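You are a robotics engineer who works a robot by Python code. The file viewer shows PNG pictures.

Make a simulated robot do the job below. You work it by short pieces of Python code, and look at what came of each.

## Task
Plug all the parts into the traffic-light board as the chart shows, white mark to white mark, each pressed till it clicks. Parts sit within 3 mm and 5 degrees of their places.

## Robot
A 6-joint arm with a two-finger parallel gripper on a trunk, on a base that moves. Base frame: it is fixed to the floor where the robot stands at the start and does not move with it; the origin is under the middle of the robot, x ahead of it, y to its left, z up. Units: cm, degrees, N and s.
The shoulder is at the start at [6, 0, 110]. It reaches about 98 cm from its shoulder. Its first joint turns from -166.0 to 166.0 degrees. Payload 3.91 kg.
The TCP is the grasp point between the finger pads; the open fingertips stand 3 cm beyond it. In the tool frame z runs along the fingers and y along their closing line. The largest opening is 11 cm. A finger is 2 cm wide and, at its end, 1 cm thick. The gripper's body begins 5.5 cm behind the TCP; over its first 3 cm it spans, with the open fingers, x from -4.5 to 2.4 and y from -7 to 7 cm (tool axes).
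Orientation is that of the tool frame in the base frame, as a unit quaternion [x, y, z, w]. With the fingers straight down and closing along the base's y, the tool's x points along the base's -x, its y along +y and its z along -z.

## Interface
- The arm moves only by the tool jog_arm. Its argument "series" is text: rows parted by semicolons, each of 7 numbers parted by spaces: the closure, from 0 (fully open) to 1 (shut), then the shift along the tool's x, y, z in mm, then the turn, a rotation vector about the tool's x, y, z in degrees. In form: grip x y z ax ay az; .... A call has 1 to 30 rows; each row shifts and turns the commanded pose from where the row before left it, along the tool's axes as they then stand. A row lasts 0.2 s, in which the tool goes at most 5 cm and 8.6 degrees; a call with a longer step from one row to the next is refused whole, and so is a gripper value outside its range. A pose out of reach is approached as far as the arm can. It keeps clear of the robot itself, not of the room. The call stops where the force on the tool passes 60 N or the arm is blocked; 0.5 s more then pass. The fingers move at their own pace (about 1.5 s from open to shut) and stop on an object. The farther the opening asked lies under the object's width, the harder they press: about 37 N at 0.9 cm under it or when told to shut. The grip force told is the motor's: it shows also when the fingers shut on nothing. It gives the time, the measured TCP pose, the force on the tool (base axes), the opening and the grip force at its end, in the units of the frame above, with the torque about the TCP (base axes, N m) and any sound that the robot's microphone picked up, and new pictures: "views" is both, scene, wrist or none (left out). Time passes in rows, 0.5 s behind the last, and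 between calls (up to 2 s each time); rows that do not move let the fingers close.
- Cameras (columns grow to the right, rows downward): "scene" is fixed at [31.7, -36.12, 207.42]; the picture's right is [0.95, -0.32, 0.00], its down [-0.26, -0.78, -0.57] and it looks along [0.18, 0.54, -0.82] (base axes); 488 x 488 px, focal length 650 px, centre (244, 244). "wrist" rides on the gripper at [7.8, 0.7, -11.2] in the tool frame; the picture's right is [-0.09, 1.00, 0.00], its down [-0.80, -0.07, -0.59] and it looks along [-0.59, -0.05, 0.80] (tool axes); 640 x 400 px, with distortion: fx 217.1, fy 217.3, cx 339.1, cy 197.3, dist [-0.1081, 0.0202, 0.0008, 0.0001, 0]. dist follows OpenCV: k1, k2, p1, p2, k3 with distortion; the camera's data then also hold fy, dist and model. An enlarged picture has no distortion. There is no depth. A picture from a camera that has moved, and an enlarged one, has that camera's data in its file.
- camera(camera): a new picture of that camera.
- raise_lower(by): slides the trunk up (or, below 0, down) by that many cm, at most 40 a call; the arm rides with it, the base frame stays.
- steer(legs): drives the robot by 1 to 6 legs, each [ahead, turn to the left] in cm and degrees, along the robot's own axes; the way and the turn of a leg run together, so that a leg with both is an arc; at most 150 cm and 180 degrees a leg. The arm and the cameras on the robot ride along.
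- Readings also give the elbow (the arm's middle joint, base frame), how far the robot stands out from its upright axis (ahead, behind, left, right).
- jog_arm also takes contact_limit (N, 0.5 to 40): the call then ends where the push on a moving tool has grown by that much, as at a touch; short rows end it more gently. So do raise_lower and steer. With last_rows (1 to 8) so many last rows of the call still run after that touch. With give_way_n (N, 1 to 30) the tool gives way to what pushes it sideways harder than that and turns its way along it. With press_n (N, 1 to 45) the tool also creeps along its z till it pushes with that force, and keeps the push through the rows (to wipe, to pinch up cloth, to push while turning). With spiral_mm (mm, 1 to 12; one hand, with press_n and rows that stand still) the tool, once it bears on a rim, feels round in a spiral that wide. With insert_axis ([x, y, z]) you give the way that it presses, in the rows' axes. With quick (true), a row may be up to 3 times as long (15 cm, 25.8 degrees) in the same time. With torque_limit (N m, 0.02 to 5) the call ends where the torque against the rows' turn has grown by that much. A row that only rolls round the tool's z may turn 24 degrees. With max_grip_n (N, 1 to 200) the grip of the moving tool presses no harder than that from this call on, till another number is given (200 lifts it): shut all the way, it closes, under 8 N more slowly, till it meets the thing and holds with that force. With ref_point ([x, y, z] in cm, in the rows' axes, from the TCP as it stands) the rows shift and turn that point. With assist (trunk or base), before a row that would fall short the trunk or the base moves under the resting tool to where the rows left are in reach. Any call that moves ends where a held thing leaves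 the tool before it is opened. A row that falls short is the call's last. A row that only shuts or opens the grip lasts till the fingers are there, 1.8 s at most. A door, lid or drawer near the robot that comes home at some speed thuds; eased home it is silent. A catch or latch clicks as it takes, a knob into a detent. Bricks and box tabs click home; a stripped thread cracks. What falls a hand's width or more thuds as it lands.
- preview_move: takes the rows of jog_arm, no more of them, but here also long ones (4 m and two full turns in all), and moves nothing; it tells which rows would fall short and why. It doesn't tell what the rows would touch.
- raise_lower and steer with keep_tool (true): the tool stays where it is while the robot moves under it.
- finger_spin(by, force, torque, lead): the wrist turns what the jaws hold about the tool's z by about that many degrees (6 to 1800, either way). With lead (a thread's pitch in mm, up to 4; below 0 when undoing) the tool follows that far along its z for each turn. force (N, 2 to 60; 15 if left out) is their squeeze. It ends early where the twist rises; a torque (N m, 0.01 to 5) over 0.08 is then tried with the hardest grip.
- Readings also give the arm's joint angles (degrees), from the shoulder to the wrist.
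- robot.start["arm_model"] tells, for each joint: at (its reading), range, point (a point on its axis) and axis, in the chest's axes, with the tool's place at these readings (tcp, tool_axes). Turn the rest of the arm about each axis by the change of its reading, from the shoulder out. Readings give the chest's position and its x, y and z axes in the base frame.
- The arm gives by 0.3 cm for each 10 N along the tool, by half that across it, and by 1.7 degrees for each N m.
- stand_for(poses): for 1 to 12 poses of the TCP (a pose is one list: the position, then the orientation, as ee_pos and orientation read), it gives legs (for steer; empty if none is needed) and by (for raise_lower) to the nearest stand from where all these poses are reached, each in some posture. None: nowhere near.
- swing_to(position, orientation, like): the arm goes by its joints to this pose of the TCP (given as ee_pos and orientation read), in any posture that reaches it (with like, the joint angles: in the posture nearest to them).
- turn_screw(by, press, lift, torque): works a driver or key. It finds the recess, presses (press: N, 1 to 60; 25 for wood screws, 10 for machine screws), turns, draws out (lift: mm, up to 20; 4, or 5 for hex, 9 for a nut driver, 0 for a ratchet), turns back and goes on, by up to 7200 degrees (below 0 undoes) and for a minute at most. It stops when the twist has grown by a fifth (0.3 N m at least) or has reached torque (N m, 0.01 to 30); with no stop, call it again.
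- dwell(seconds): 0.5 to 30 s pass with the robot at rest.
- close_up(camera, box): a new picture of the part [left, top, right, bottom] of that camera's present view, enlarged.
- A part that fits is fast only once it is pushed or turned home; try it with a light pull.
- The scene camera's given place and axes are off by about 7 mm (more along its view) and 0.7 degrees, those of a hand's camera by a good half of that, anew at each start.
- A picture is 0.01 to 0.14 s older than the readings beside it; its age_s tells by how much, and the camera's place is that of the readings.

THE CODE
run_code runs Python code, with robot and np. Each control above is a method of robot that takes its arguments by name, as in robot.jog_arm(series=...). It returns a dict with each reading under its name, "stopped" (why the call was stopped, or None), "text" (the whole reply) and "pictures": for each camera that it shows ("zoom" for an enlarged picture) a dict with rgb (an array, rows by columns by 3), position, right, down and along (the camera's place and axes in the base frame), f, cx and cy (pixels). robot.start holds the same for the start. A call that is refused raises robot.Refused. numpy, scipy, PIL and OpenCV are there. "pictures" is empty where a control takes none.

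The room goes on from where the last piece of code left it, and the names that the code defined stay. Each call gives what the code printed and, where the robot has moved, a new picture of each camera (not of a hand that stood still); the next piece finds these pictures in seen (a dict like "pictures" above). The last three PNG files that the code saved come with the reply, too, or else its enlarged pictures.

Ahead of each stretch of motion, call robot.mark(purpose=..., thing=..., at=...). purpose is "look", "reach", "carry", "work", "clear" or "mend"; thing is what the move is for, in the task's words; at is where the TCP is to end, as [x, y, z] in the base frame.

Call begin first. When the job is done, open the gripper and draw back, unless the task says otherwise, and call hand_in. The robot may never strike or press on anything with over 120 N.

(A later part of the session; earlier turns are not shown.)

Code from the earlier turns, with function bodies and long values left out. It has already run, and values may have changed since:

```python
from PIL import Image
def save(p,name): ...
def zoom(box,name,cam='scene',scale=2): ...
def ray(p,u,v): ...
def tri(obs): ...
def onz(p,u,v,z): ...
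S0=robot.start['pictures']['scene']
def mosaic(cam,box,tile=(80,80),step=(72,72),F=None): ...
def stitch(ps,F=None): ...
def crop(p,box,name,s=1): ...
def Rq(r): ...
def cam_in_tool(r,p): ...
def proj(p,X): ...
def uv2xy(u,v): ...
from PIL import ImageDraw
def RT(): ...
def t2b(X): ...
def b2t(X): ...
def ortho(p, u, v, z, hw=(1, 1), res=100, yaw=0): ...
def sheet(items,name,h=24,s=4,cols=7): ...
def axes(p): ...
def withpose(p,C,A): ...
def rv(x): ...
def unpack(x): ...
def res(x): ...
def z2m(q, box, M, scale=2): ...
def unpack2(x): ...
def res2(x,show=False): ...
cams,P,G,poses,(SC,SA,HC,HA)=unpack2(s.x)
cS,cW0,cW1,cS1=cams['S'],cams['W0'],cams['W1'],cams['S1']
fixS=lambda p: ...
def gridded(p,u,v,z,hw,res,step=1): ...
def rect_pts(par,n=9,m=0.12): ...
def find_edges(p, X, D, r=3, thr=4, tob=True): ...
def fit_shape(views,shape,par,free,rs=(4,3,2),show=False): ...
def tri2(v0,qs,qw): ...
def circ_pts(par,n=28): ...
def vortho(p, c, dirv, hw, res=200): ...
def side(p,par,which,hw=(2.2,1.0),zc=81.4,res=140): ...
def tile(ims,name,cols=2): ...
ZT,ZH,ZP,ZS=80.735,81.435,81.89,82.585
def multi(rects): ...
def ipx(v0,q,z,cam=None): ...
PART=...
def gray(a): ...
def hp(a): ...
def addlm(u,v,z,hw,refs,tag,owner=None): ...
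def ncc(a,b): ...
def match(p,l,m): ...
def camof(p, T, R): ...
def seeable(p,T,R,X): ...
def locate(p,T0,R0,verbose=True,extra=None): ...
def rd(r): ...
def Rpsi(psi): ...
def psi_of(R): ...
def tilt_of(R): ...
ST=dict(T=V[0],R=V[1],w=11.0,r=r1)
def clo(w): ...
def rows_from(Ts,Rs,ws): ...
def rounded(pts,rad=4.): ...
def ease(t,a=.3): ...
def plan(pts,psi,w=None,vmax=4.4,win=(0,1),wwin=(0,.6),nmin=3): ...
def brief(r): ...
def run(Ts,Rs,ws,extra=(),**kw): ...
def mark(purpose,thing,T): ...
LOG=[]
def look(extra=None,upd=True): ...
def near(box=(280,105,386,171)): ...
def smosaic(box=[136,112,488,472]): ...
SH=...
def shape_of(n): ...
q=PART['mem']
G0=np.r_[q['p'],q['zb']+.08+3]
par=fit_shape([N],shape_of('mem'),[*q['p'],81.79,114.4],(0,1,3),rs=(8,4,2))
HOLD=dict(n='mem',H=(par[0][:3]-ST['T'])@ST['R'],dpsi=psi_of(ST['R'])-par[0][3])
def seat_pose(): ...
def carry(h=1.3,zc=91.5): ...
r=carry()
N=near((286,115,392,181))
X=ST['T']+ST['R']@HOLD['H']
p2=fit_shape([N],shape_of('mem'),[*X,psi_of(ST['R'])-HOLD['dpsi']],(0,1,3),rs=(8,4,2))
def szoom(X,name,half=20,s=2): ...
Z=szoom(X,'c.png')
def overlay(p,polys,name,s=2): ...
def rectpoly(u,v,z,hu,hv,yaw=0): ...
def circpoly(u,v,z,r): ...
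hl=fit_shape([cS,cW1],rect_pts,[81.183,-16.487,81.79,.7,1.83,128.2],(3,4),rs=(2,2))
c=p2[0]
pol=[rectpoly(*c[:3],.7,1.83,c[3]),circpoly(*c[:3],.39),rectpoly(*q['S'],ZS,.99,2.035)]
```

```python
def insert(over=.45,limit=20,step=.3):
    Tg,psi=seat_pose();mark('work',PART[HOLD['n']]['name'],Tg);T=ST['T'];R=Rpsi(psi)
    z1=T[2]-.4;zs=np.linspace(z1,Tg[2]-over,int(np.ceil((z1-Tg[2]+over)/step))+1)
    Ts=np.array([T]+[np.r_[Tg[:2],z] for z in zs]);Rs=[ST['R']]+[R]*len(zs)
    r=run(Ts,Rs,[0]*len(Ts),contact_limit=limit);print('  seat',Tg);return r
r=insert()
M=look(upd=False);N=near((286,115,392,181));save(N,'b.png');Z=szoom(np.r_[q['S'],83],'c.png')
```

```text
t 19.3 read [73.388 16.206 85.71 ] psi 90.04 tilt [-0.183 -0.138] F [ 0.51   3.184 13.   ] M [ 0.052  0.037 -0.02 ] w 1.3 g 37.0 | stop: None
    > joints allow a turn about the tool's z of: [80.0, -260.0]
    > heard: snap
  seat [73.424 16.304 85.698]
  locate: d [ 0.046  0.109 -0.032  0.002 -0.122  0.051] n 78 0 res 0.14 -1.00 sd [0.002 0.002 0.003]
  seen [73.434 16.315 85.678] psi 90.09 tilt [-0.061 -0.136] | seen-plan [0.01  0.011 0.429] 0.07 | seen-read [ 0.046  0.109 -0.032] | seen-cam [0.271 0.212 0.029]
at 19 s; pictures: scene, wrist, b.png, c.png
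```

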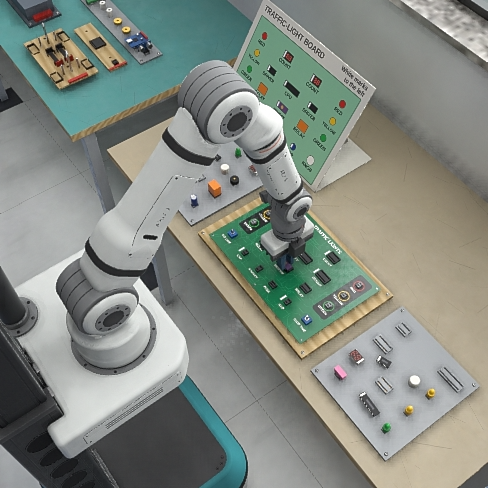

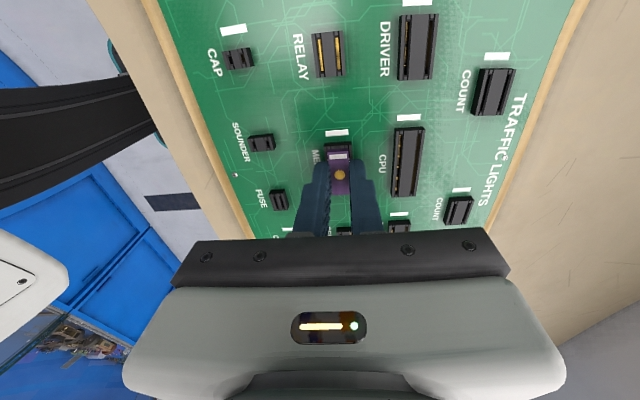

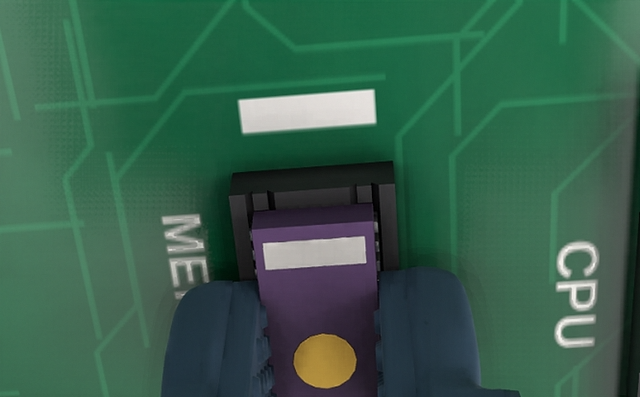

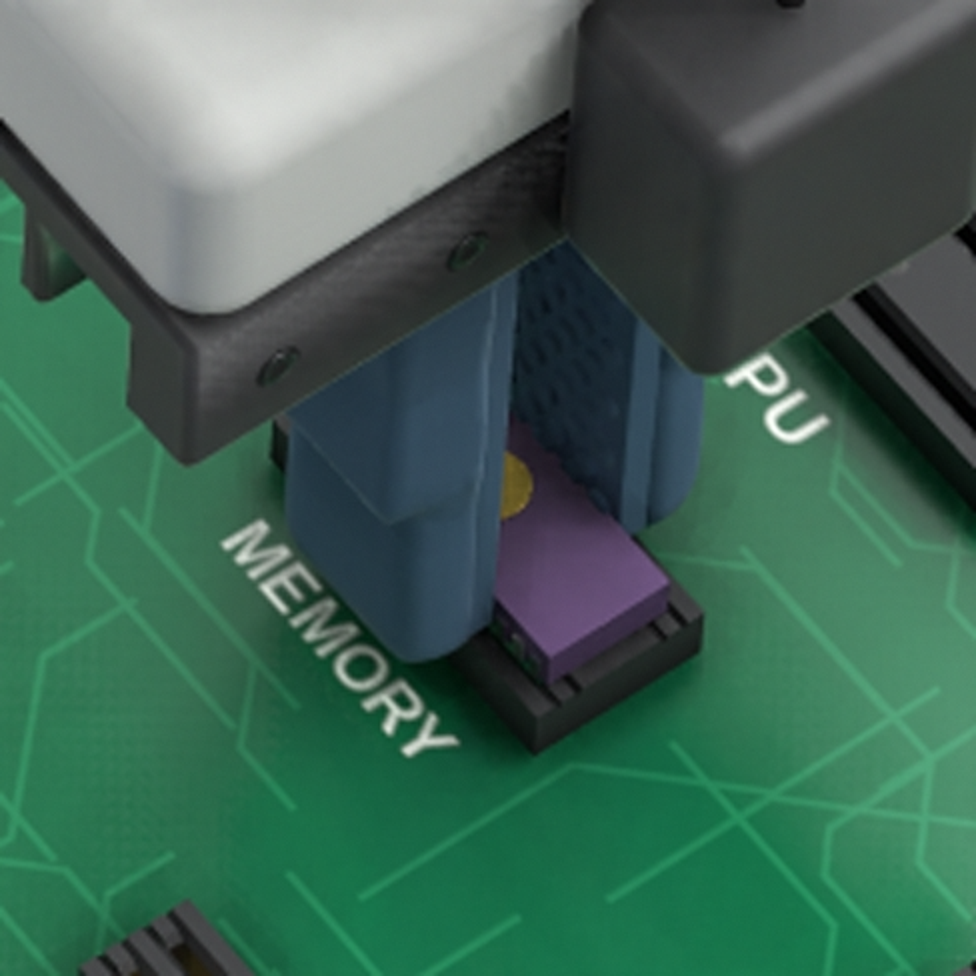

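```python
def pull(F=4.):
    fz=ST['r']['force'][2];d=(fz+F)*.032;T=ST['T']
    Ts=np.array([T,T+[0,0,d*.6],T+[0,0,d]]);z='1 0 0 0 0 0 0'
    return run(Ts,[ST['R']]*3,[0]*3,extra=[z,z])
r=pull();M=look(upd=False)
```

```text
t 20.1 read [73.391 16.216 85.71 ] psi 90.04 tilt [-0.275 -0.206] F [ 0.674  3.032 -1.5  ] M [0.063 0.002 0.   ] w 1.3 g 36.8 | stop: None
    > mean force: [0.64, 3.2, -1.8]
    > joints allow a turn about the tool's z of: [80.0, -260.0]
  locate: d [ 0.03   0.054 -0.073  0.102 -0.141  0.045] n 78 0 res 0.13 -1.00 sd [0.002 0.002 0.003]
  seen [73.437 16.313 85.678] psi 90.09 tilt [-0.133 -0.105] | seen-plan [ 0.013  0.01  -0.114] 0.07 | seen-read [ 0.046  0.098 -0.032] | seen-cam [0.264 0.212 0.026]
at 20 s; pictures: scene, wrist, 198_zoom.png, 199_zoom.png, 200_zoom.png
```

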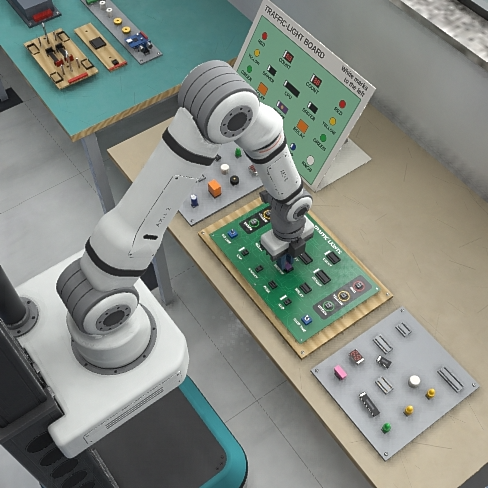

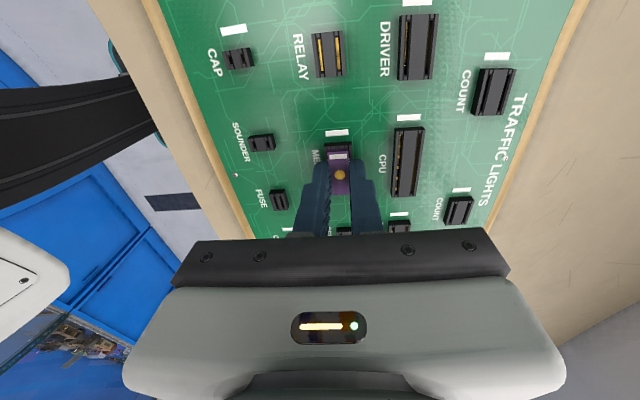

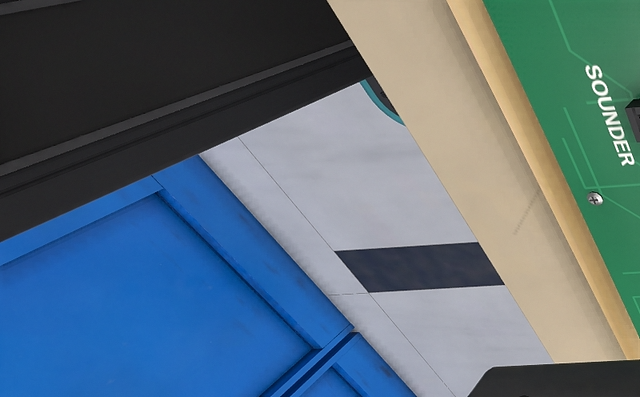

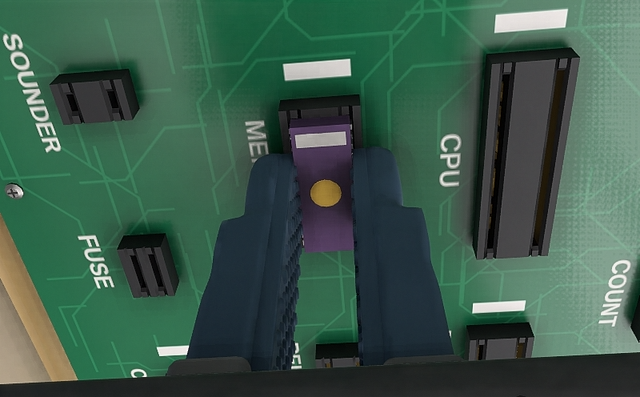

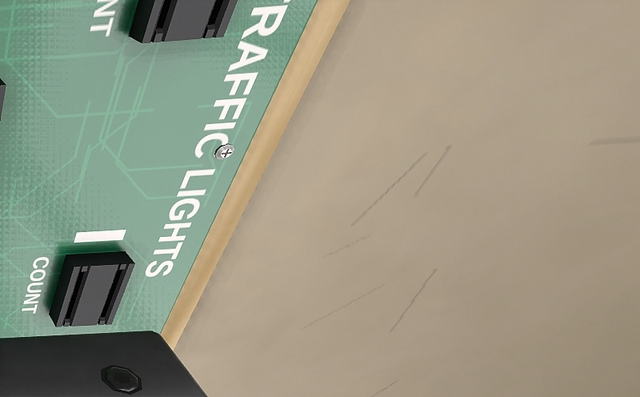

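```python
DONE=['mem']
TIP=dict(fuse=81.9,snd=81.68,relR=82.3,relL=82.3,capR=82.1,capL=82.1,knob1=81.3,knob2=81.3)
for n,q in PART.items():
    q['tip']=TIP.get(n,81.69 if q['name'].endswith('lamp') else q['zb']+.08);q['open']=2*q['hw']+.9;q['shift']=0
PART['drv1'].update(shift=-.35,open=2.1)
def shape_of(n):
    q=PART[n]
    if n=='mem':
        def f(par):
            a=multi(SH[n])(par);b=circ_pts((*par[:2],par[2]+.01,.39));return np.vstack([a[0],b[0]]),np.vstack([a[1],b[1]])
        return f
    if n in SH: return multi(SH[n])
    return lambda par:circ_pts((*par[:3],q['r']),40)
def freeof(n): return (0,1,3) if n in SH else (0,1)
def grasp_pose(n):
    q=PART[n];a=np.radians(q['yaw']);return np.r_[q['p']+q['shift']*np.array([-np.sin(a),np.cos(a)]),q['tip']+3]
def pair(A,B,name='a.png'):
    a=Image.fromarray(A['rgb']);b=Image.fromarray(B['rgb']);b=b.resize((int(b.width*a.height/b.height),a.height),Image.BICUBIC)
    o=Image.new('RGB',(a.width+b.width,a.height));o.paste(a,(0,0));o.paste(b,(a.width,0));o.save(name)
def sz(X,half=20):
    c=(proj(fixS(S0),t2b(X))[0]);b=[int(c[0]-half),int(c[1]-half),int(c[0]+half),int(c[1]+half)]
    return fixS(robot.close_up(camera='scene',box=b)['pictures']['zoom'])
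def nearat(X):
    d=HA.T@((X-LOG[-1]['T'])@LOG[-1]['R']-HC);x,y=d[:2]/d[2];k=1-.1081*(x*x+y*y);cx,cy=int(339.1+217.1*x*k),int(197.3+217.3*y*k)
    return near((cx-53,cy-33,cx+53,cy+33))
def reach(n,dpsi,zc=91.):
    q=PART[n];G=grasp_pose(n);T=ST['T'];psi=(q['yaw']+dpsi)%360
    old=PART[HOLD['n']];w1=max(old['open'],min(q['open'],3.0))
    mark('clear',old['name'],np.r_[T[:2],zc])
    r=robot.jog_arm(series='%.4f 0 0 0 0 0 0'%clo(w1));ST['w']=w1;print('  opened',r['gripper_width'],r['stopped'],[l for l in r['text'].split('\n') if 'heard' in l])
    mark('reach',q['name'],G)
    hov=np.r_[G[:2],q.get('ztop',q['zt'])+3+1.0]
    w=q['open'] if abs(q['open']-w1)>=.3 or q['open']>w1+.15 else w1
    if n=='drv1': w=q['open']
    run(*plan([np.r_[T[:2],zc],np.r_[G[:2],zc],hov],psi,w=w,win=(.15,.9),wwin=(.45,.46)))
    q['dpsi']=dpsi;return check(n)
def check(n):
    q=PART[n];M=look();X=np.r_[q['p'],q['zt']];N=nearat(X)
    par,e,k=fit_shape([N],shape_of(n),[*X,q['yaw']],freeof(n),rs=(10,5,3));d=par[:2]-q['p']
    print('  part',n,par,'moved',d,'%.2f'%(par[3]-q['yaw']),'res',e,k);ST['N']=N
    return np.abs(d).max()<.08 and abs(par[3]-q['yaw'])<1 and e<.6 and k>=25
S3=smosaic();print(fit_shape([S3],shape_of('cpu'),[*PART['cpu']['p'],81.79,-4.68],(0,1,3)))
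ok=reach('cpu',90);print(ok);pair(ST['N'],sz(np.r_[PART['mem']['S'],83]))
```

```text
(array([ 67.297, -19.692,  81.79 ,  -4.635]), 0.04, 75)
  opened 2.29 None []
  t 24.3 read [ 67.203 -19.696  86.01 ] psi 85.30 tilt [ 0.383 -0.153] F [-0.372 -0.204 -0.2  ] M [ 0.018  0.026 -0.02 ] w 2.29 g 0.0 | stop: None
    > joints allow a turn about the tool's z of: [120.0, -220.0]
  locate: d [-0.033 -0.007  0.14   0.083  0.163  0.044] n 7 51 res 0.15 0.02 sd [0.011 0.01  0.014]
  seen [ 67.217 -19.701  86.04 ] psi 85.34 tilt [ 0.221 -0.07 ] | seen-plan [-0.08  -0.008  0.25 ] 0.02 | seen-read [ 0.013 -0.006  0.03 ] | seen-cam [ 0.091  0.126 -0.026]
  part cpu [ 67.301 -19.684  81.79   -4.635] moved [0.004 0.009] 0.05 res 0.21 75
True
at 24 s; pictures: scene, wrist, a.png
```

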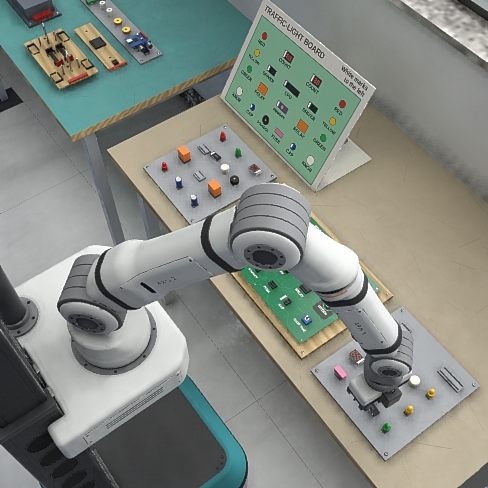

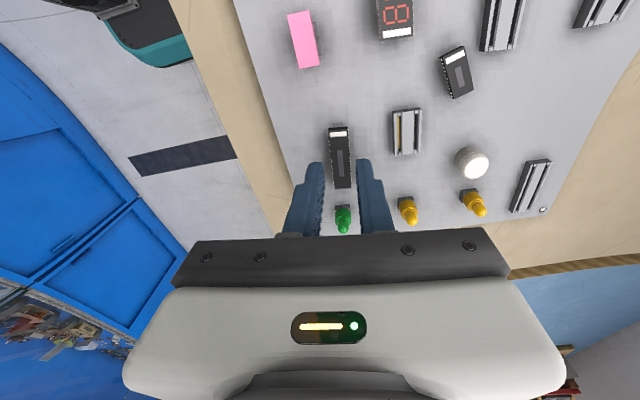

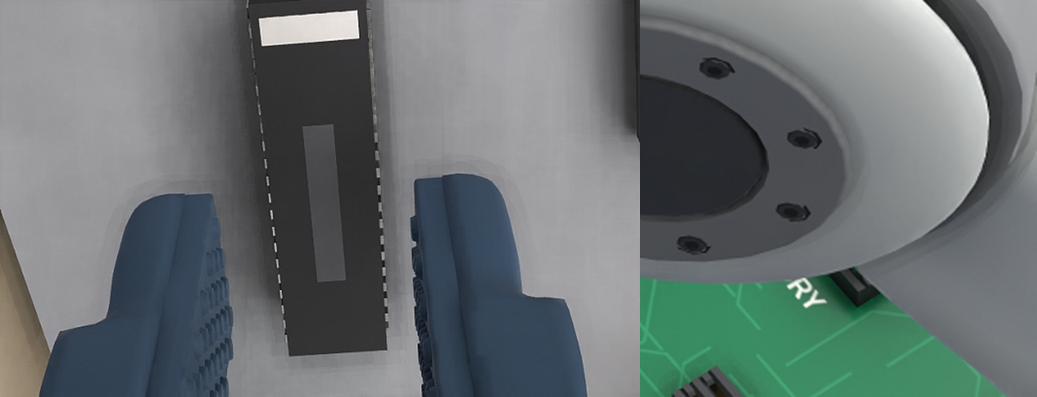

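```python
def grab(n):
    global HOLD
    q=PART[n];G=grasp_pose(n);mark('reach',q['name'],G);T=ST['T']
    pts=[G] if T[2]-G[2]<2.2 else [np.r_[G[:2],T[2]-.8],G]
    r=run(*plan(pts,(q['yaw']+q['dpsi'])%360,nmin=4,vmax=1.5),extra=['%.4f 0 0 0 0 0 0'%clo(ST['w']),'1 0 0 0 0 0 0']);ST['w']=0
    Tp=ST['T'].copy();M=look();X=np.r_[q['p'],q['zt']];N=nearat(X);ST['N']=N
    Y=X+ST['R'][:,1]*((ST['T']-X)@ST['R'][:,1]) if q['zb']<81.4 else X   # a loose part is centred by the fingers
    yaw=psi_of(ST['R'])-q['dpsi'] if n in SH and q['zb']<81.4 else q['yaw']
    par,e,k=fit_shape([N],shape_of(n),[*Y,yaw],freeof(n),rs=(8,4,2))
    H=(par[:3]-ST['T'])@ST['R'];HOLD=dict(n=n,H=H,dpsi=psi_of(ST['R'])-par[3],w=r['gripper_width'],R=ST['R'].copy(),yaw=par[3])
    print('  held',par,'res',e,k,'H',H,'dpsi %.2f'%HOLD['dpsi'],'tips above body bottom %.2f'%(ST['T'][2]-3-q['zb']))
    return abs(r['gripper_width']-2*q['hw'])<.36 and abs(H[1])<.12 and abs(H[0]-q['shift']*(-1 if q['dpsi']==90 else 1))<.2 and ST['T'][2]-3-q['zb']>.0 and e<.7
def hover_check():
    n=HOLD['n'];q=PART[n];M=look();X=ST['T']+ST['R']@HOLD['H'];N=nearat(X);ST['N']=N
    par,e,k=fit_shape([N],shape_of(n),[*X,(psi_of(ST['R'])-HOLD['dpsi']+180)%360-180],freeof(n),rs=(8,4,2));H=(par[:3]-ST['T'])@ST['R'];d=H-HOLD['H']
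    print('  over socket',par[:2]-q['S'],'yaw %.2f'%par[3],'slip',d,'res',e,k)
    ok=np.abs(d).max()<.08 and e<.7 and abs(ST['r']['gripper_width']-HOLD['w'])<.1 and abs(par[3])<1
    if ok:
        HOLD['H']=H
        if n in SH: HOLD['dpsi']=psi_of(ST['R'])-par[3]
    return ok
ok=grab('cpu')
if ok:
    carry();ok=hover_check()
print(ok);pair(ST['N'],sz(ST['T']-[0,0,3]))
```

```text
t 25.8 read [ 67.137 -19.78   84.27 ] psi 85.23 tilt [-0.13   0.189] F [-0.244  0.592  0.6  ] M [-0.006 -0.019  0.02 ] w 1.33 g 36.4 | stop: None
    > mean force: [-0.12, 0.07, -0.19]
    > joints allow a turn about the tool's z of: [120.0, -220.0]
  locate: d [0.087 0.006 0.029 0.052 0.115 0.111] n 4 46 res 0.11 0.02 sd [0.012 0.008 0.015]
  seen [ 67.304 -19.731  84.346] psi 85.34 tilt [-0.245  0.241] | seen-plan [ 0.007 -0.038 -0.019] 0.02 | seen-read [0.167 0.049 0.076] | seen-cam [ 0.215  0.293 -0.019]
  held [ 67.292 -19.69   81.79   -4.668] res 0.28 64 H [ 0.03  -0.003  2.556] dpsi 90.00 tips above body bottom 0.06
  t 29.0 read [78.439 16.278 86.55 ] psi 89.79 tilt [ 0.091 -0.504] F [ 0.232 -0.276  0.8  ] M [ 0.    0.   -0.01] w 1.32 g 36.8 | stop: None
    > joints allow a turn about the tool's z of: [80.0, -260.0]
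  locate: d [ 0.107  0.031 -0.134  0.185 -0.01   0.187] n 85 0 res 0.22 -1.00 sd [0.004 0.003 0.003]
  seen [78.536 16.308 86.614] psi 89.98 tilt [ 0.102 -0.319] | seen-plan [ 0.116  0.033 -0.332] -0.03 | seen-read [0.097 0.03  0.064] | seen-cam [ 0.103  0.25  -0.194]
  over socket [0.119 0.021] yaw -0.07 slip [ 0.002 -0.002 -0.   ] res 0.34 64
True
at 29 s; pictures: scene, wrist, a.png
```

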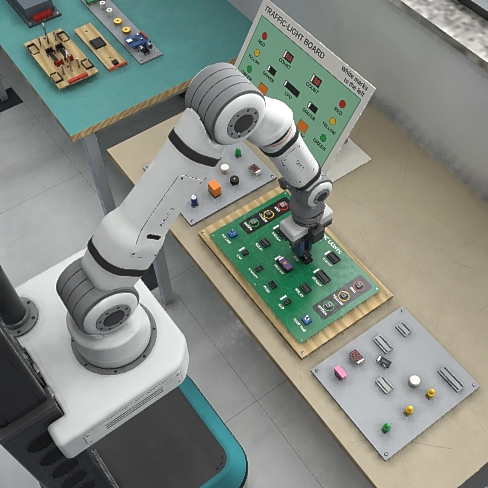

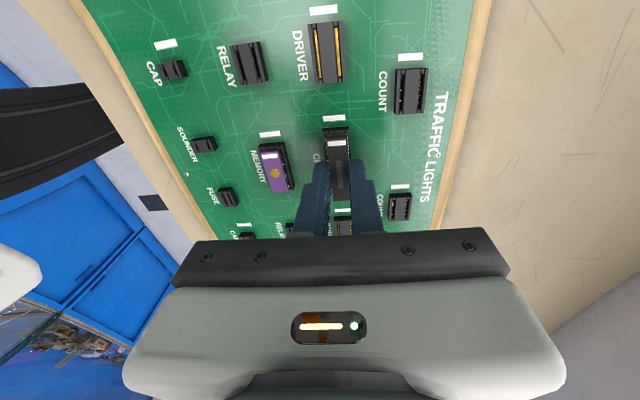

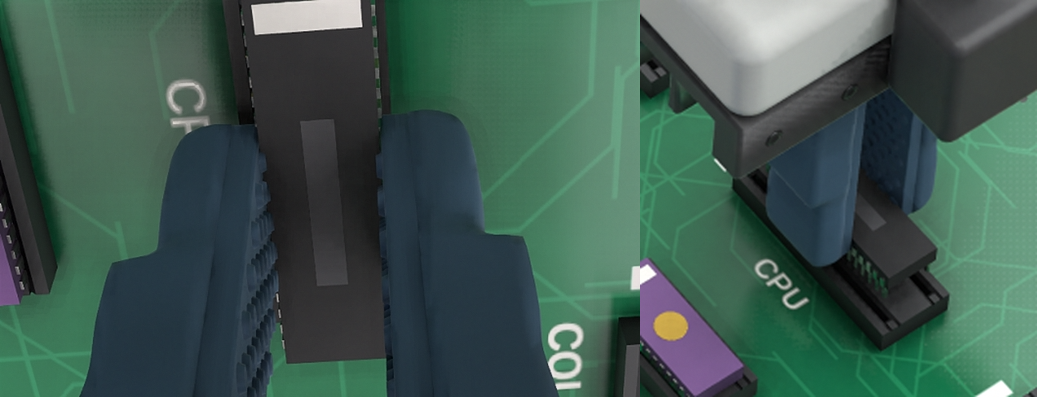

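```python
def insert(over=.45,limit=22,step=.3,leg=.55):
    Tg,psi=seat_pose();mark('work',PART[HOLD['n']]['name'],Tg);T=ST['T'];R=Rpsi(psi)
    z1=min(T[2]-.05,max(T[2]-.45,Tg[2]+leg+.3));zs=np.linspace(z1,Tg[2]-over,int(np.ceil((z1-Tg[2]+over)/step))+1)
    Ts=np.array([T]+[np.r_[Tg[:2],z] for z in zs]);Rs=[ST['R']]+[R]*len(zs)
    r=run(Ts,Rs,[0]*len(Ts),contact_limit=limit)
    look(upd=False);T,R=LOG[-1]['T'],LOG[-1]['R'];print('  off seat',T-Tg);HOLD['Tin']=T.copy()
    return 'snap' in r['text'] or 'click' in r['text']
def tug(F=5.):
    r=pull(F);look(upd=False);n=HOLD['n'];q=PART[n];T,R=LOG[-1]['T'],LOG[-1]['R'];X=T+R@HOLD['H'];N=nearat(X);ST['N']=N
    par,e,k=fit_shape([N],shape_of(n),[*X,0],freeof(n),rs=(8,4,2))
    print('  pulled: rose %.3f'%(T[2]-HOLD['Tin'][2]),'part',par[:2]-q['S'],'bottom z %.2f'%(par[2]-q['zt']+q['zb']),'yaw %.2f'%par[3],e,k)
    ok=T[2]-HOLD['Tin'][2]<.05 and r['mean force'][2]<-1
    if ok: DONE.append(n)
    return ok
ok=insert()
if ok: ok=tug()
print(ok);pair(ST['N'],sz(ST['T']-[0,0,3]))
```

```text
t 30.4 read [78.281 16.022 85.64 ] psi 89.95 tilt [-0.115 -0.229] F [ 1.435 -4.375 10.5  ] M [-0.075 -0.114 -0.03 ] w 1.32 g 36.9 | stop: None
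    > joints allow a turn about the tool's z of: [80.0, -260.0]
  locate: d [0.148 0.093 0.016 0.273 0.046 0.143] n 82 0 res 0.22 -1.00 sd [0.003 0.003 0.003]
  seen [78.429 16.115 85.656] psi 90.09 tilt [-0.16   0.044] | seen-plan [ 0.007 -0.158  0.46 ] 0.04 | seen-read [0.148 0.093 0.016] | seen-cam [0.135 0.298 0.004]
  off seat [ 0.007 -0.158  0.01 ]
False
at 30 s; pictures: scene, wrist, a.png
```

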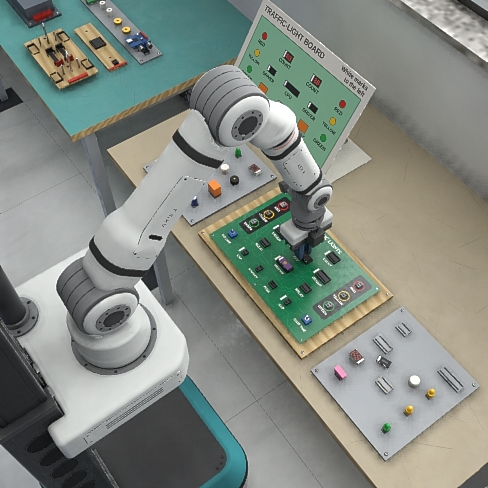

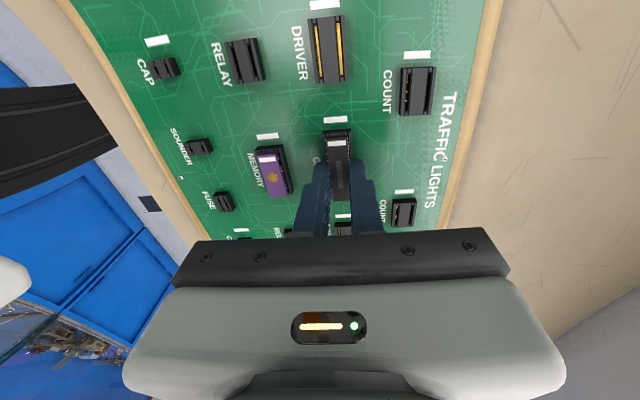

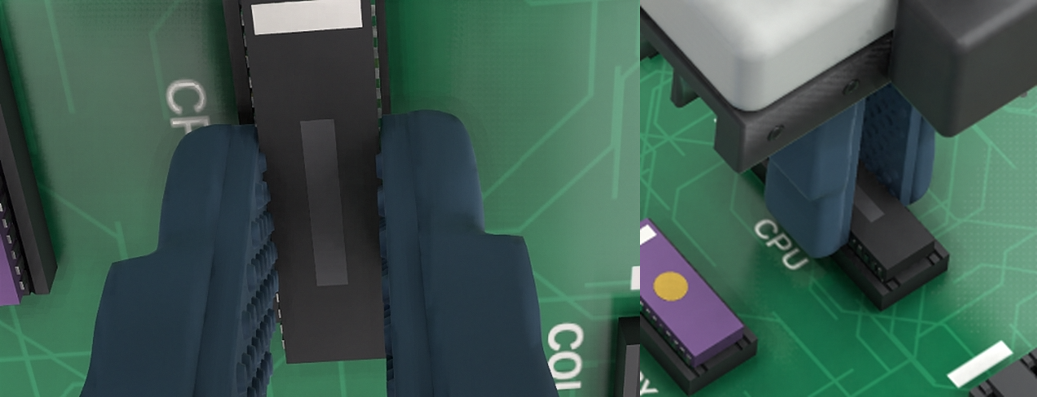

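```python
n='cpu';q=PART[n];T,R=LOG[-1]['T'],LOG[-1]['R'];X=T+R@HOLD['H'];N=near((286,100,392,166));N2=near((286,140,392,206))
NN=stitch([N,N2]);par=fit_shape([NN],shape_of(n),[*X,0],(0,1,3),rs=(8,4,2));print(par,par[0][:2]-q['S'],(par[0][:3]-T)@R,HOLD['H'])
Z=sz(X-[0,1.5,0],14);c=par[0]
pol=[rectpoly(*c[:3],.7,2.79,c[3]),rectpoly(*c[:2],c[2]-.5,.7,2.79,c[3]),rectpoly(*q['S'],ZS,.99,2.8)]
overlay(Z,pol,'a.png');overlay(NN,pol,'b.png',1)
print(ST['r']['text'])
```

```text
(array([78.416, 16.136, 83.1  ,  0.113]), 0.26, 75) [-0.001 -0.169] [ 0.019 -0.005  2.556] [ 0.032 -0.005  2.556]
clock: 30.4
ee_pos: [70.69, 37.25, 85.64]
orientation: [0.601, 0.8, -0.002, 0.001]
force: [2.6, -3.8, 10.5]
moment: [-0.04, -0.13, -0.03]
gripper_width: 1.32
grasp_force: 36.9
joint angles: [2.6, 39.4, 0.0, 116.9, -0.3, 23.8, 89.0]
elbow: [53.04, 32.41, 138.31]
joints allow a turn about the tool's z of: [80.0, -260.0]
trunk travel left (down, up): [-52.5, 8.5]
robot x, y, heading: [20.01, 23.36, 17.5]
stands out: [58.2, 26.0, 26.4, 26.3]
chest position: [19.88, 23.52, 109.93]
chest axes: [[0.9535, 0.3014, 0.0005], [-0.3014, 0.9535, 0.0002], [-0.0004, -0.0003, 1.0]]
at 30 s; pictures: a.png, b.png
```

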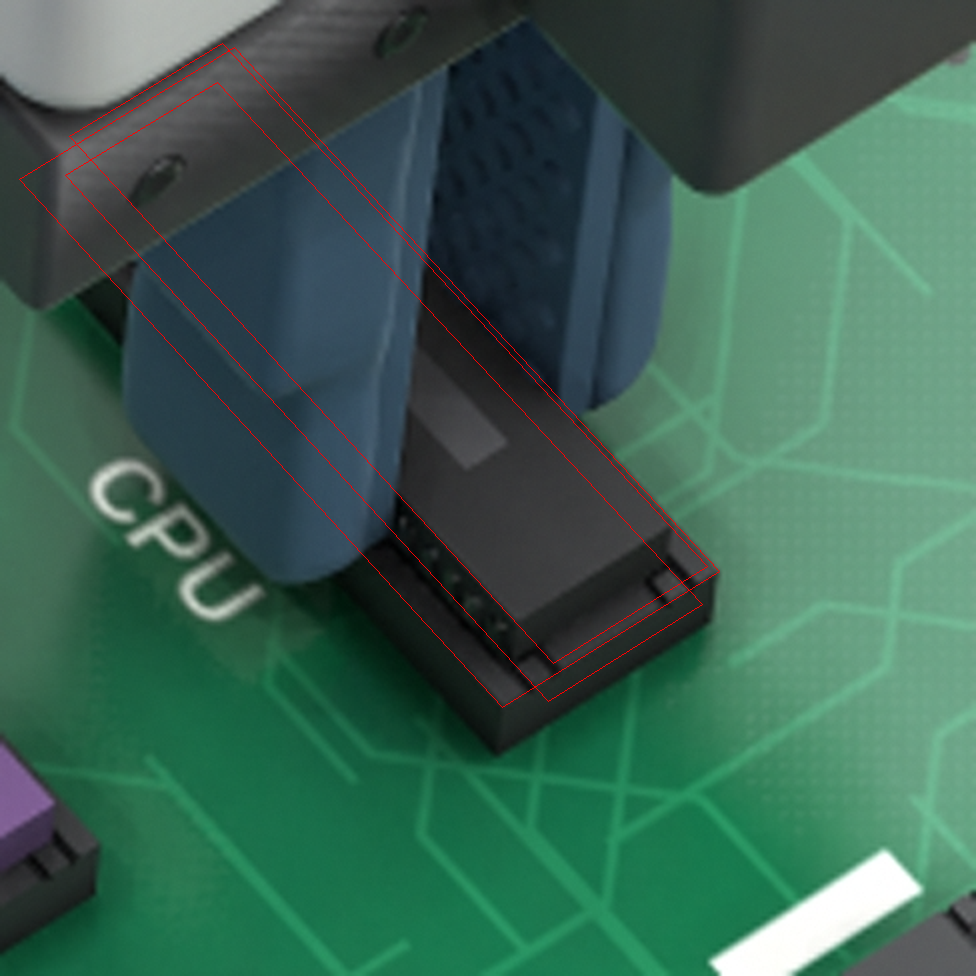

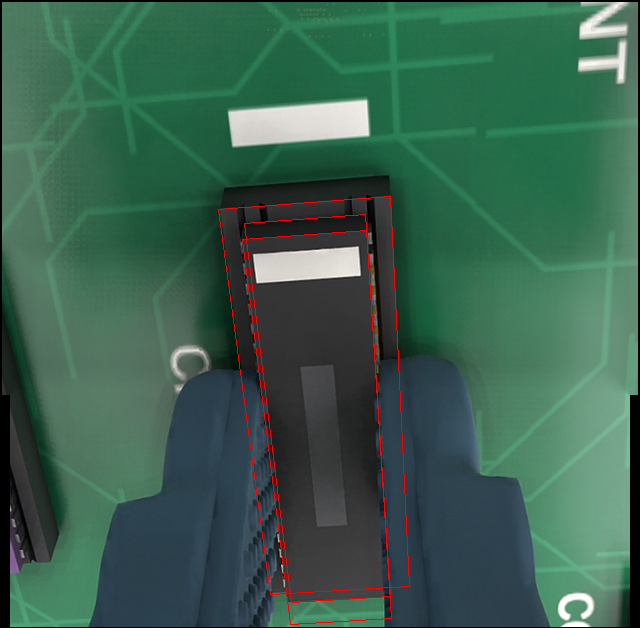

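```python
def endfit(p,c,yaw,d,hu=.5):
    def f(par):
        a=np.radians(yaw);eu=np.array([np.cos(a),np.sin(a),0]);ev=np.array([-np.sin(a),np.cos(a),0]);t=np.linspace(-hu,hu,11)[:,None]
        return np.array(c)+par[0]*ev+t*eu,eu+0*t
    return fit_shape([p],f,[d],[0],rs=(2,1.5))
for c,yaw,a,b in[((67.297,-19.693,81.79),-4.68,2.79,-2.39),((75.958,-14.554,81.79),20.1,1.65,-1.25),((81.183,-16.487,81.79),-51.8,1.83,-1.83)]:
    print(endfit(cS,c,yaw,a),endfit(cW1,c,yaw,b))
SH['cpu']=[(0,2.24,.01,.605,.182,9),(0,-.2,0,.198,1.164,9)]
HOLD['H']=HOLD['H']+[.2,0,0]
T=ST['T'];Tg,psi=seat_pose();mark('work','CPU',Tg)
Ts=np.array([T,T+[0,-.13,-.1],T+[0,-.13,-.25]])
r=run(Ts,[ST['R']]*3,[0]*3,contact_limit=15);look(upd=False);HOLD['Tin']=LOG[-1]['T'].copy();print(HOLD['Tin']-Tg)
ok='snap' in r['text']
if ok: ok=tug()
print(ok);pair(ST['N'],sz(ST['T']-[0,0,3]))
```

```text
(array([2.786]), 0.04, 12) (array([-2.38]), 0.04, 12)
(array([1.645]), 0.01, 12) (array([-1.239]), 0.04, 12)
(array([1.82]), 0.04, 12) (array([-1.832]), 0.03, 12)
  t 31.0 read [78.281 16.022 85.64 ] psi 89.95 tilt [-0.023 -0.16 ] F [-1.664 -0.349 17.2  ] M [ 0.046 -0.055 -0.03 ] w 1.32 g 37.4 | stop: None
    > joints allow a turn about the tool's z of: [80.0, -260.0]
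  locate: d [ 0.14   0.096  0.011  0.178 -0.028  0.042] n 83 0 res 0.23 -1.00 sd [0.003 0.003 0.003]
  seen [78.421 16.117 85.651] psi 89.99 tilt [0.005 0.018] | seen-plan [-0.001 -0.025  0.705] -0.06 | seen-read [0.14  0.096 0.011] | seen-cam [ 0.127  0.296 -0.001]
[-0.001  0.045  0.005]
False
at 31 s; pictures: scene, wrist, a.png
```

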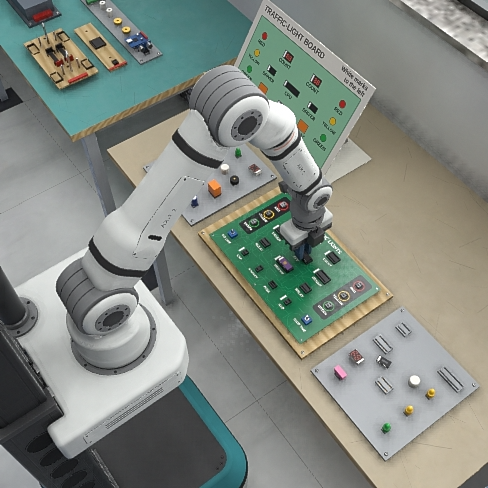

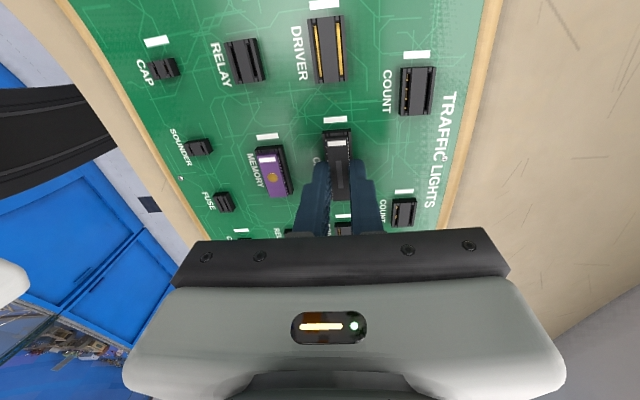

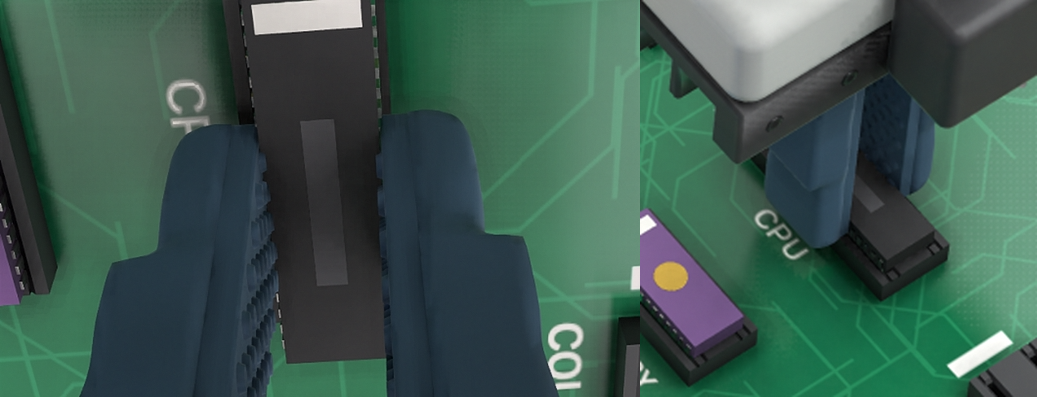

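```python
T=ST['T'];mark('work','CPU',Tg)
Ts=np.array([T,T+[0,0,-.16],T+[0,0,-.32]])
r=run(Ts,[ST['R']]*3,[0]*3,contact_limit=15);look(upd=False);HOLD['Tin']=LOG[-1]['T'].copy();print(HOLD['Tin']-Tg)
ok='snap' in r['text']
if ok: ok=tug()
else: ST['N']=nearat(LOG[-1]['T']+LOG[-1]['R']@HOLD['H'])
print(ok);pair(ST['N'],sz(ST['T']-[0,0,3]))
```

```text
t 31.6 read [78.278 16.012 85.64 ] psi 89.95 tilt [ 0.069 -0.092] F [-2.256 -0.594 24.2  ] M [0.056 0.015 0.01 ] w 1.32 g 37.1 | stop: None
    > joints allow a turn about the tool's z of: [80.0, -260.0]
  locate: d [0.143 0.104 0.01  0.138 0.068 0.041] n 82 0 res 0.22 -1.00 sd [0.003 0.003 0.003]
  seen [78.421 16.116 85.65 ] psi 89.99 tilt [0.001 0.046] | seen-plan [-0.001 -0.027  1.024] -0.06 | seen-read [0.143 0.104 0.01 ] | seen-cam [0.128 0.301 0.001]
[-0.001  0.043  0.004]
False
at 32 s; pictures: scene, wrist, a.png
```

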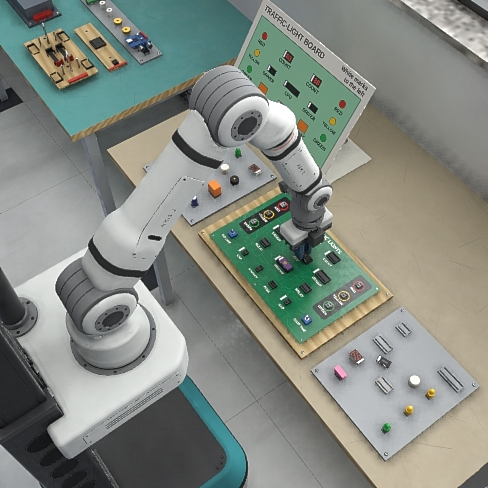

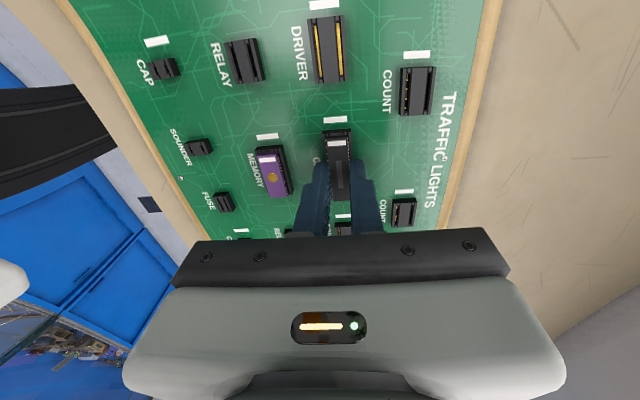

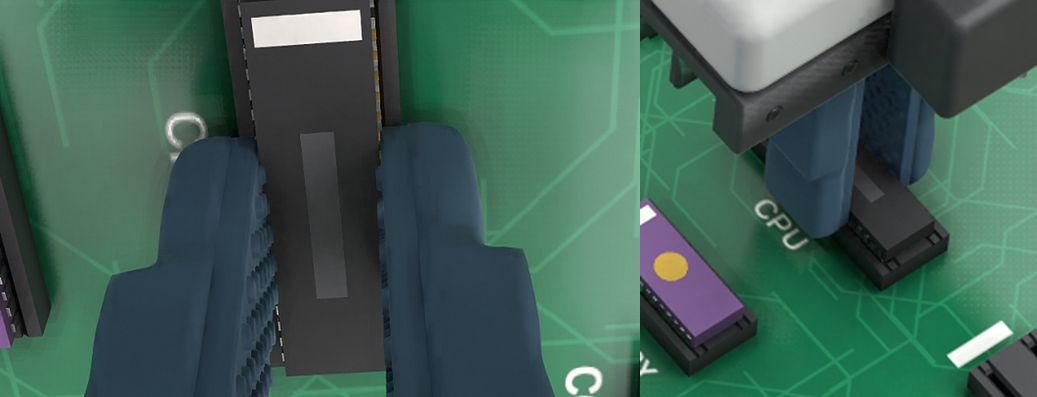

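```python
def pull(F=.17):
    T=ST['T'];d=HOLD['Tin'][2]-T[2]+F
    Ts=np.array([T,T+[0,0,d*.6],T+[0,0,d]]);z='1 0 0 0 0 0 0'
    return run(Ts,[ST['R']]*3,[0]*3,extra=[z,z])
mark('work','CPU',HOLD['Tin'])
ok=tug(.17);print(ok);pair(ST['N'],sz(ST['T']-[0,0,3]))
```

```text
t 32.5 read [78.32  16.011 85.83 ] psi 89.95 tilt [-0.183 -0.137] F [ 0.204 -0.372  0.2  ] M [ 0.003  0.01  -0.01 ] w 1.32 g 36.6 | stop: None
    > mean force: [0.26, 0.19, 0.41]
    > joints allow a turn about the tool's z of: [80.0, -260.0]
  locate: d [ 0.044  0.017  0.015  0.2   -0.021  0.092] n 84 0 res 0.22 -1.00 sd [0.003 0.003 0.003]
  seen [78.415 16.094 85.841] psi 90.04 tilt [-0.162  0.062] | seen-plan [-0.007 -0.049  0.02 ] -0.01 | seen-read [0.095 0.084 0.011] | seen-cam [ 0.112  0.169 -0.026]
  pulled: rose 0.190 part [-0.015  0.013] bottom z 82.78 yaw 0.03 0.3 75
False
at 33 s; pictures: scene, wrist, a.png
```

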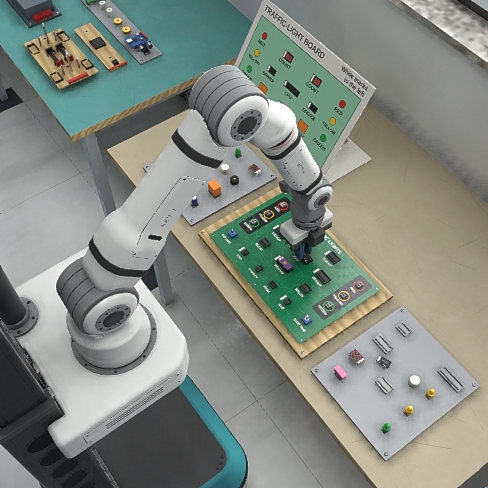

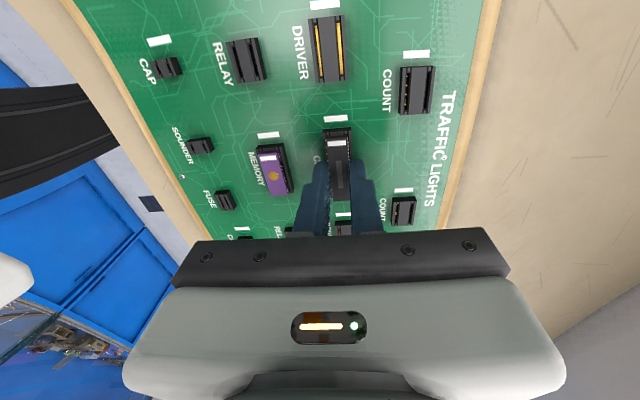

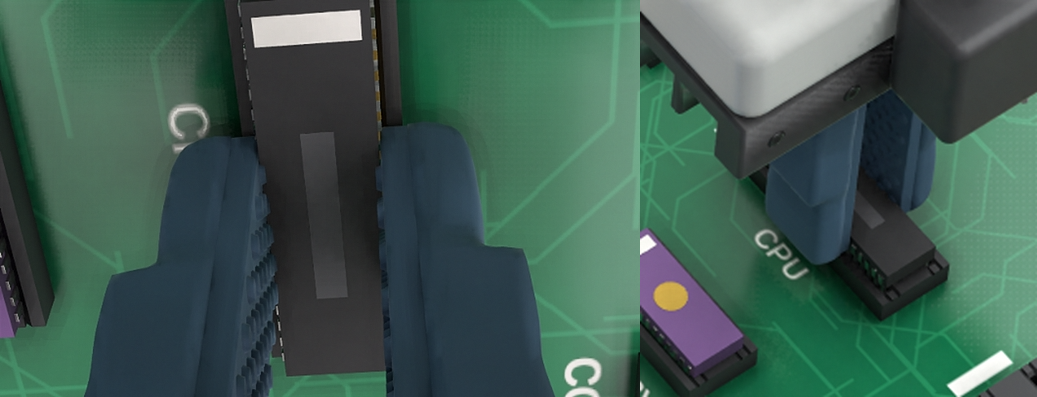

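```python
def lift_clear(h=1.4):
    ST.update(T=LOG[-1]['T'].copy(),R=LOG[-1]['R'].copy());Tg,psi=seat_pose();mark('mend',PART[HOLD['n']]['name'],Tg+[0,0,h])
    run(*plan([np.r_[ST['T'][:2],Tg[2]+h]],psi,nmin=3));return hover_check()
ok=lift_clear()
if ok: ok=insert(over=.6)
if ok: ok=tug(.17)
print(ok);pair(ST['N'],sz(ST['T']-[0,0,3]))
```

```text
t 33.5 read [78.39  16.001 87.07 ] psi 89.95 tilt [-0.183 -0.137] F [-0.251 -0.864  0.1  ] M [0.003 0.01  0.01 ] w 1.32 g 37.2 | stop: None
    > joints allow a turn about the tool's z of: [80.0, -260.0]
  locate: d [ 0.059  0.06  -0.011  0.218 -0.017  0.086] n 88 0 res 0.20 -1.00 sd [0.004 0.003 0.003]
  seen [78.461 16.107 87.047] psi 90.03 tilt [-0.167  0.08 ] | seen-plan [0.046 0.013 0.001] -0.02 | seen-read [ 0.072  0.107 -0.023] | seen-cam [ 0.149  0.178 -0.1  ]
  over socket [0.032 0.026] yaw 0.03 slip [-0.012  0.    -0.   ] res 0.3 75
  t 35.1 read [78.314 16.064 85.67 ] psi 90.04 tilt [ 0.138 -0.183] F [-1.391 -0.845 14.5  ] M [0.151 0.196 0.02 ] w 1.32 g 37.5 | stop: None
    > joints allow a turn about the tool's z of: [80.0, -260.0]
  locate: d [ 0.096  0.023 -0.015  0.129 -0.108  0.021] n 81 0 res 0.22 -1.00 sd [0.003 0.003 0.003]
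  seen [78.411 16.087 85.655] psi 90.06 tilt [ 0.245 -0.054] | seen-plan [-0.011  0.002  0.609] 0.05 | seen-read [ 0.096  0.023 -0.015] | seen-cam [ 0.095  0.188 -0.043]
  off seat [-0.011  0.002  0.009]
False
at 35 s; pictures: scene, wrist, a.png
```

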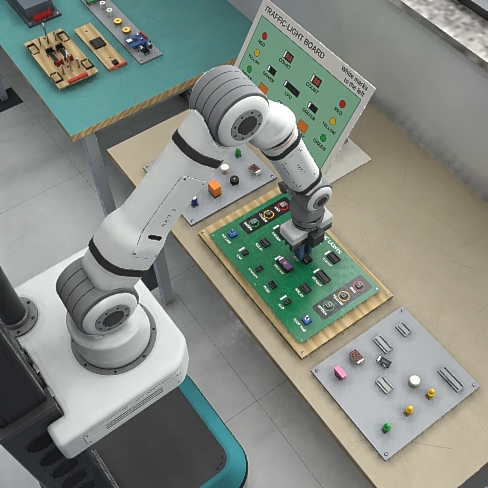

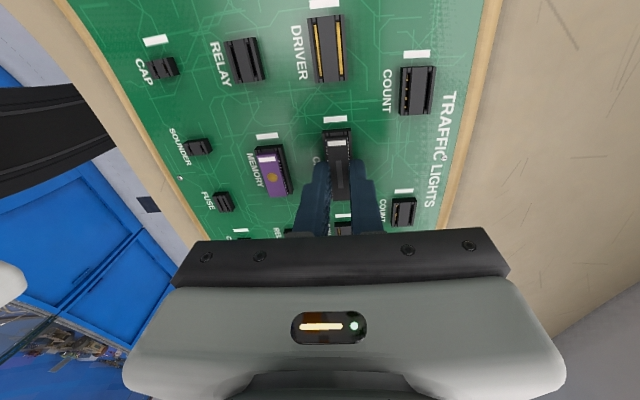

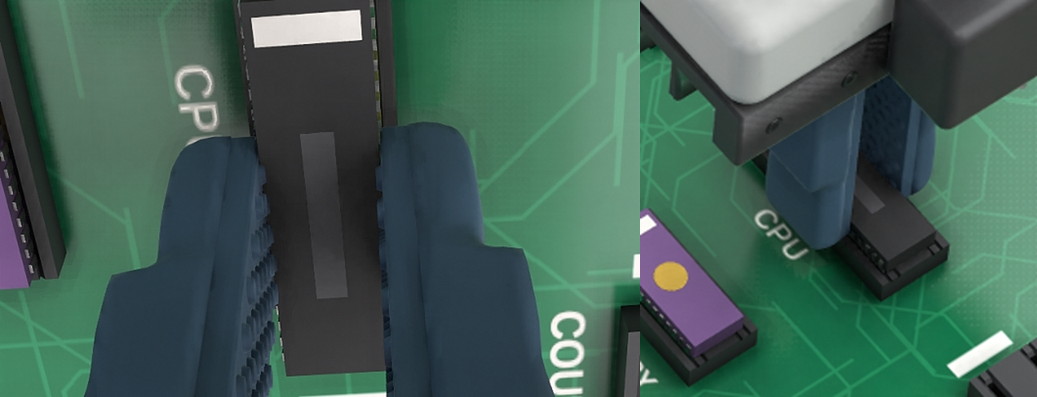

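```python
q=PART['cpu'];T=ST['T'];Tin=LOG[-1]['T'];R=Rpsi(90);Gn=np.r_[q['S'],Tin[2]+.14]
mark('mend','CPU',Gn)
T1=np.r_[T[:2],Tin[2]]
r=run(np.array([T,(T+T1)/2,T1,T1,Gn,Gn,Gn]),[ST['R']]*4+[R]*3,[0,0,0,1.9,1.9,1.9,0])
M=look();X=np.r_[q['S'],ZS+.505];N=nearat(X);ST['N']=N
par,e,k=fit_shape([N],shape_of('cpu'),[*X,0],(0,1,3),rs=(8,4,2));H=(par[:3]-ST['T'])@ST['R'];print(par[:2]-q['S'],par[3],e,k,H)
HOLD.update(H=H,dpsi=psi_of(ST['R'])-par[3],w=r['gripper_width'])
T=ST['T'];Tg,psi=seat_pose();mark('work','CPU',Tg)
r=run(np.array([T]+[Tg-[0,0,d] for d in(.15,.4,.65)]),[ST['R']]+[R]*3,[0]*4,contact_limit=22)
look(upd=False);HOLD['Tin']=LOG[-1]['T'].copy();print(HOLD['Tin']-Tg)
ok='snap' in r['text']
if ok: ok=tug(.17)
print(ok);pair(ST['N'],sz(ST['T']-[0,0,3]))
```

```text
t 37.2 read [78.251 16.239 85.7  ] psi 90.04 tilt [ 0.115 -0.344] F [ 2.109 -1.343  1.1  ] M [-0.029 -0.064 -0.01 ] w 1.3 g 37.5 | stop: None
    > mean force: [0.47, -0.08, 0.12]
    > joints allow a turn about the tool's z of: [80.0, -260.0]
  locate: d [ 0.044  0.039  0.086  0.198 -0.143  0.019] n 82 0 res 0.23 -1.00 sd [0.003 0.003 0.003]
  seen [78.377 16.311 85.833] psi 90.06 tilt [ 0.258 -0.146] | seen-plan [-0.04   0.006  0.038] 0.06 | seen-read [0.127 0.072 0.133] | seen-cam [ 0.169  0.231 -0.161]
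[-0.033  0.037] 0.04573124554227691 0.3 75 [ 0.038 -0.006  2.743]
  t 38.0 read [78.293 16.206 85.69 ] psi 90.04 tilt [ 0.115 -0.344] F [ 1.138  2.481 16.5  ] M [ 0.044  0.081 -0.03 ] w 1.3 g 37.1 | stop: None
    > joints allow a turn about the tool's z of: [80.0, -260.0]
    > heard: snap
  locate: d [ 0.127  0.077  0.133  0.249 -0.083  0.063] n 80 0 res 0.24 -1.00 sd [0.003 0.003 0.003]
  seen [78.42  16.283 85.823] psi 90.10 tilt [ 0.198 -0.094] | seen-plan [-0.003  0.016  0.64 ] 0.10 | seen-read [0.127 0.077 0.133] | seen-cam [ 0.169  0.233 -0.152]
[-0.003  0.016 -0.01 ]
  t 38.9 read [78.293 16.206 85.69 ] psi 90.04 tilt [ 0.138 -0.183] F [ 1.039  1.781 -2.3  ] M [ 0.055 -0.026  0.02 ] w 1.3 g 37.2 | stop: None
    > mean force: [1.31, 2.39, -1.98]
    > joints allow a turn about the tool's z of: [80.0, -260.0]
  locate: d [ 0.062  0.046 -0.02   0.121 -0.081  0.051] n 80 0 res 0.23 -1.00 sd [0.003 0.003 0.003]
  seen [78.42  16.282 85.822] psi 90.09 tilt [ 0.219 -0.062] | seen-plan [-0.003  0.015 -0.171] 0.09 | seen-read [0.127 0.076 0.132] | seen-cam [ 0.118  0.087 -0.132]
  pulled: rose -0.001 part [0.011 0.003] bottom z 82.57 yaw 0.06 0.24 75
True
at 39 s; pictures: scene, wrist, a.png
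```

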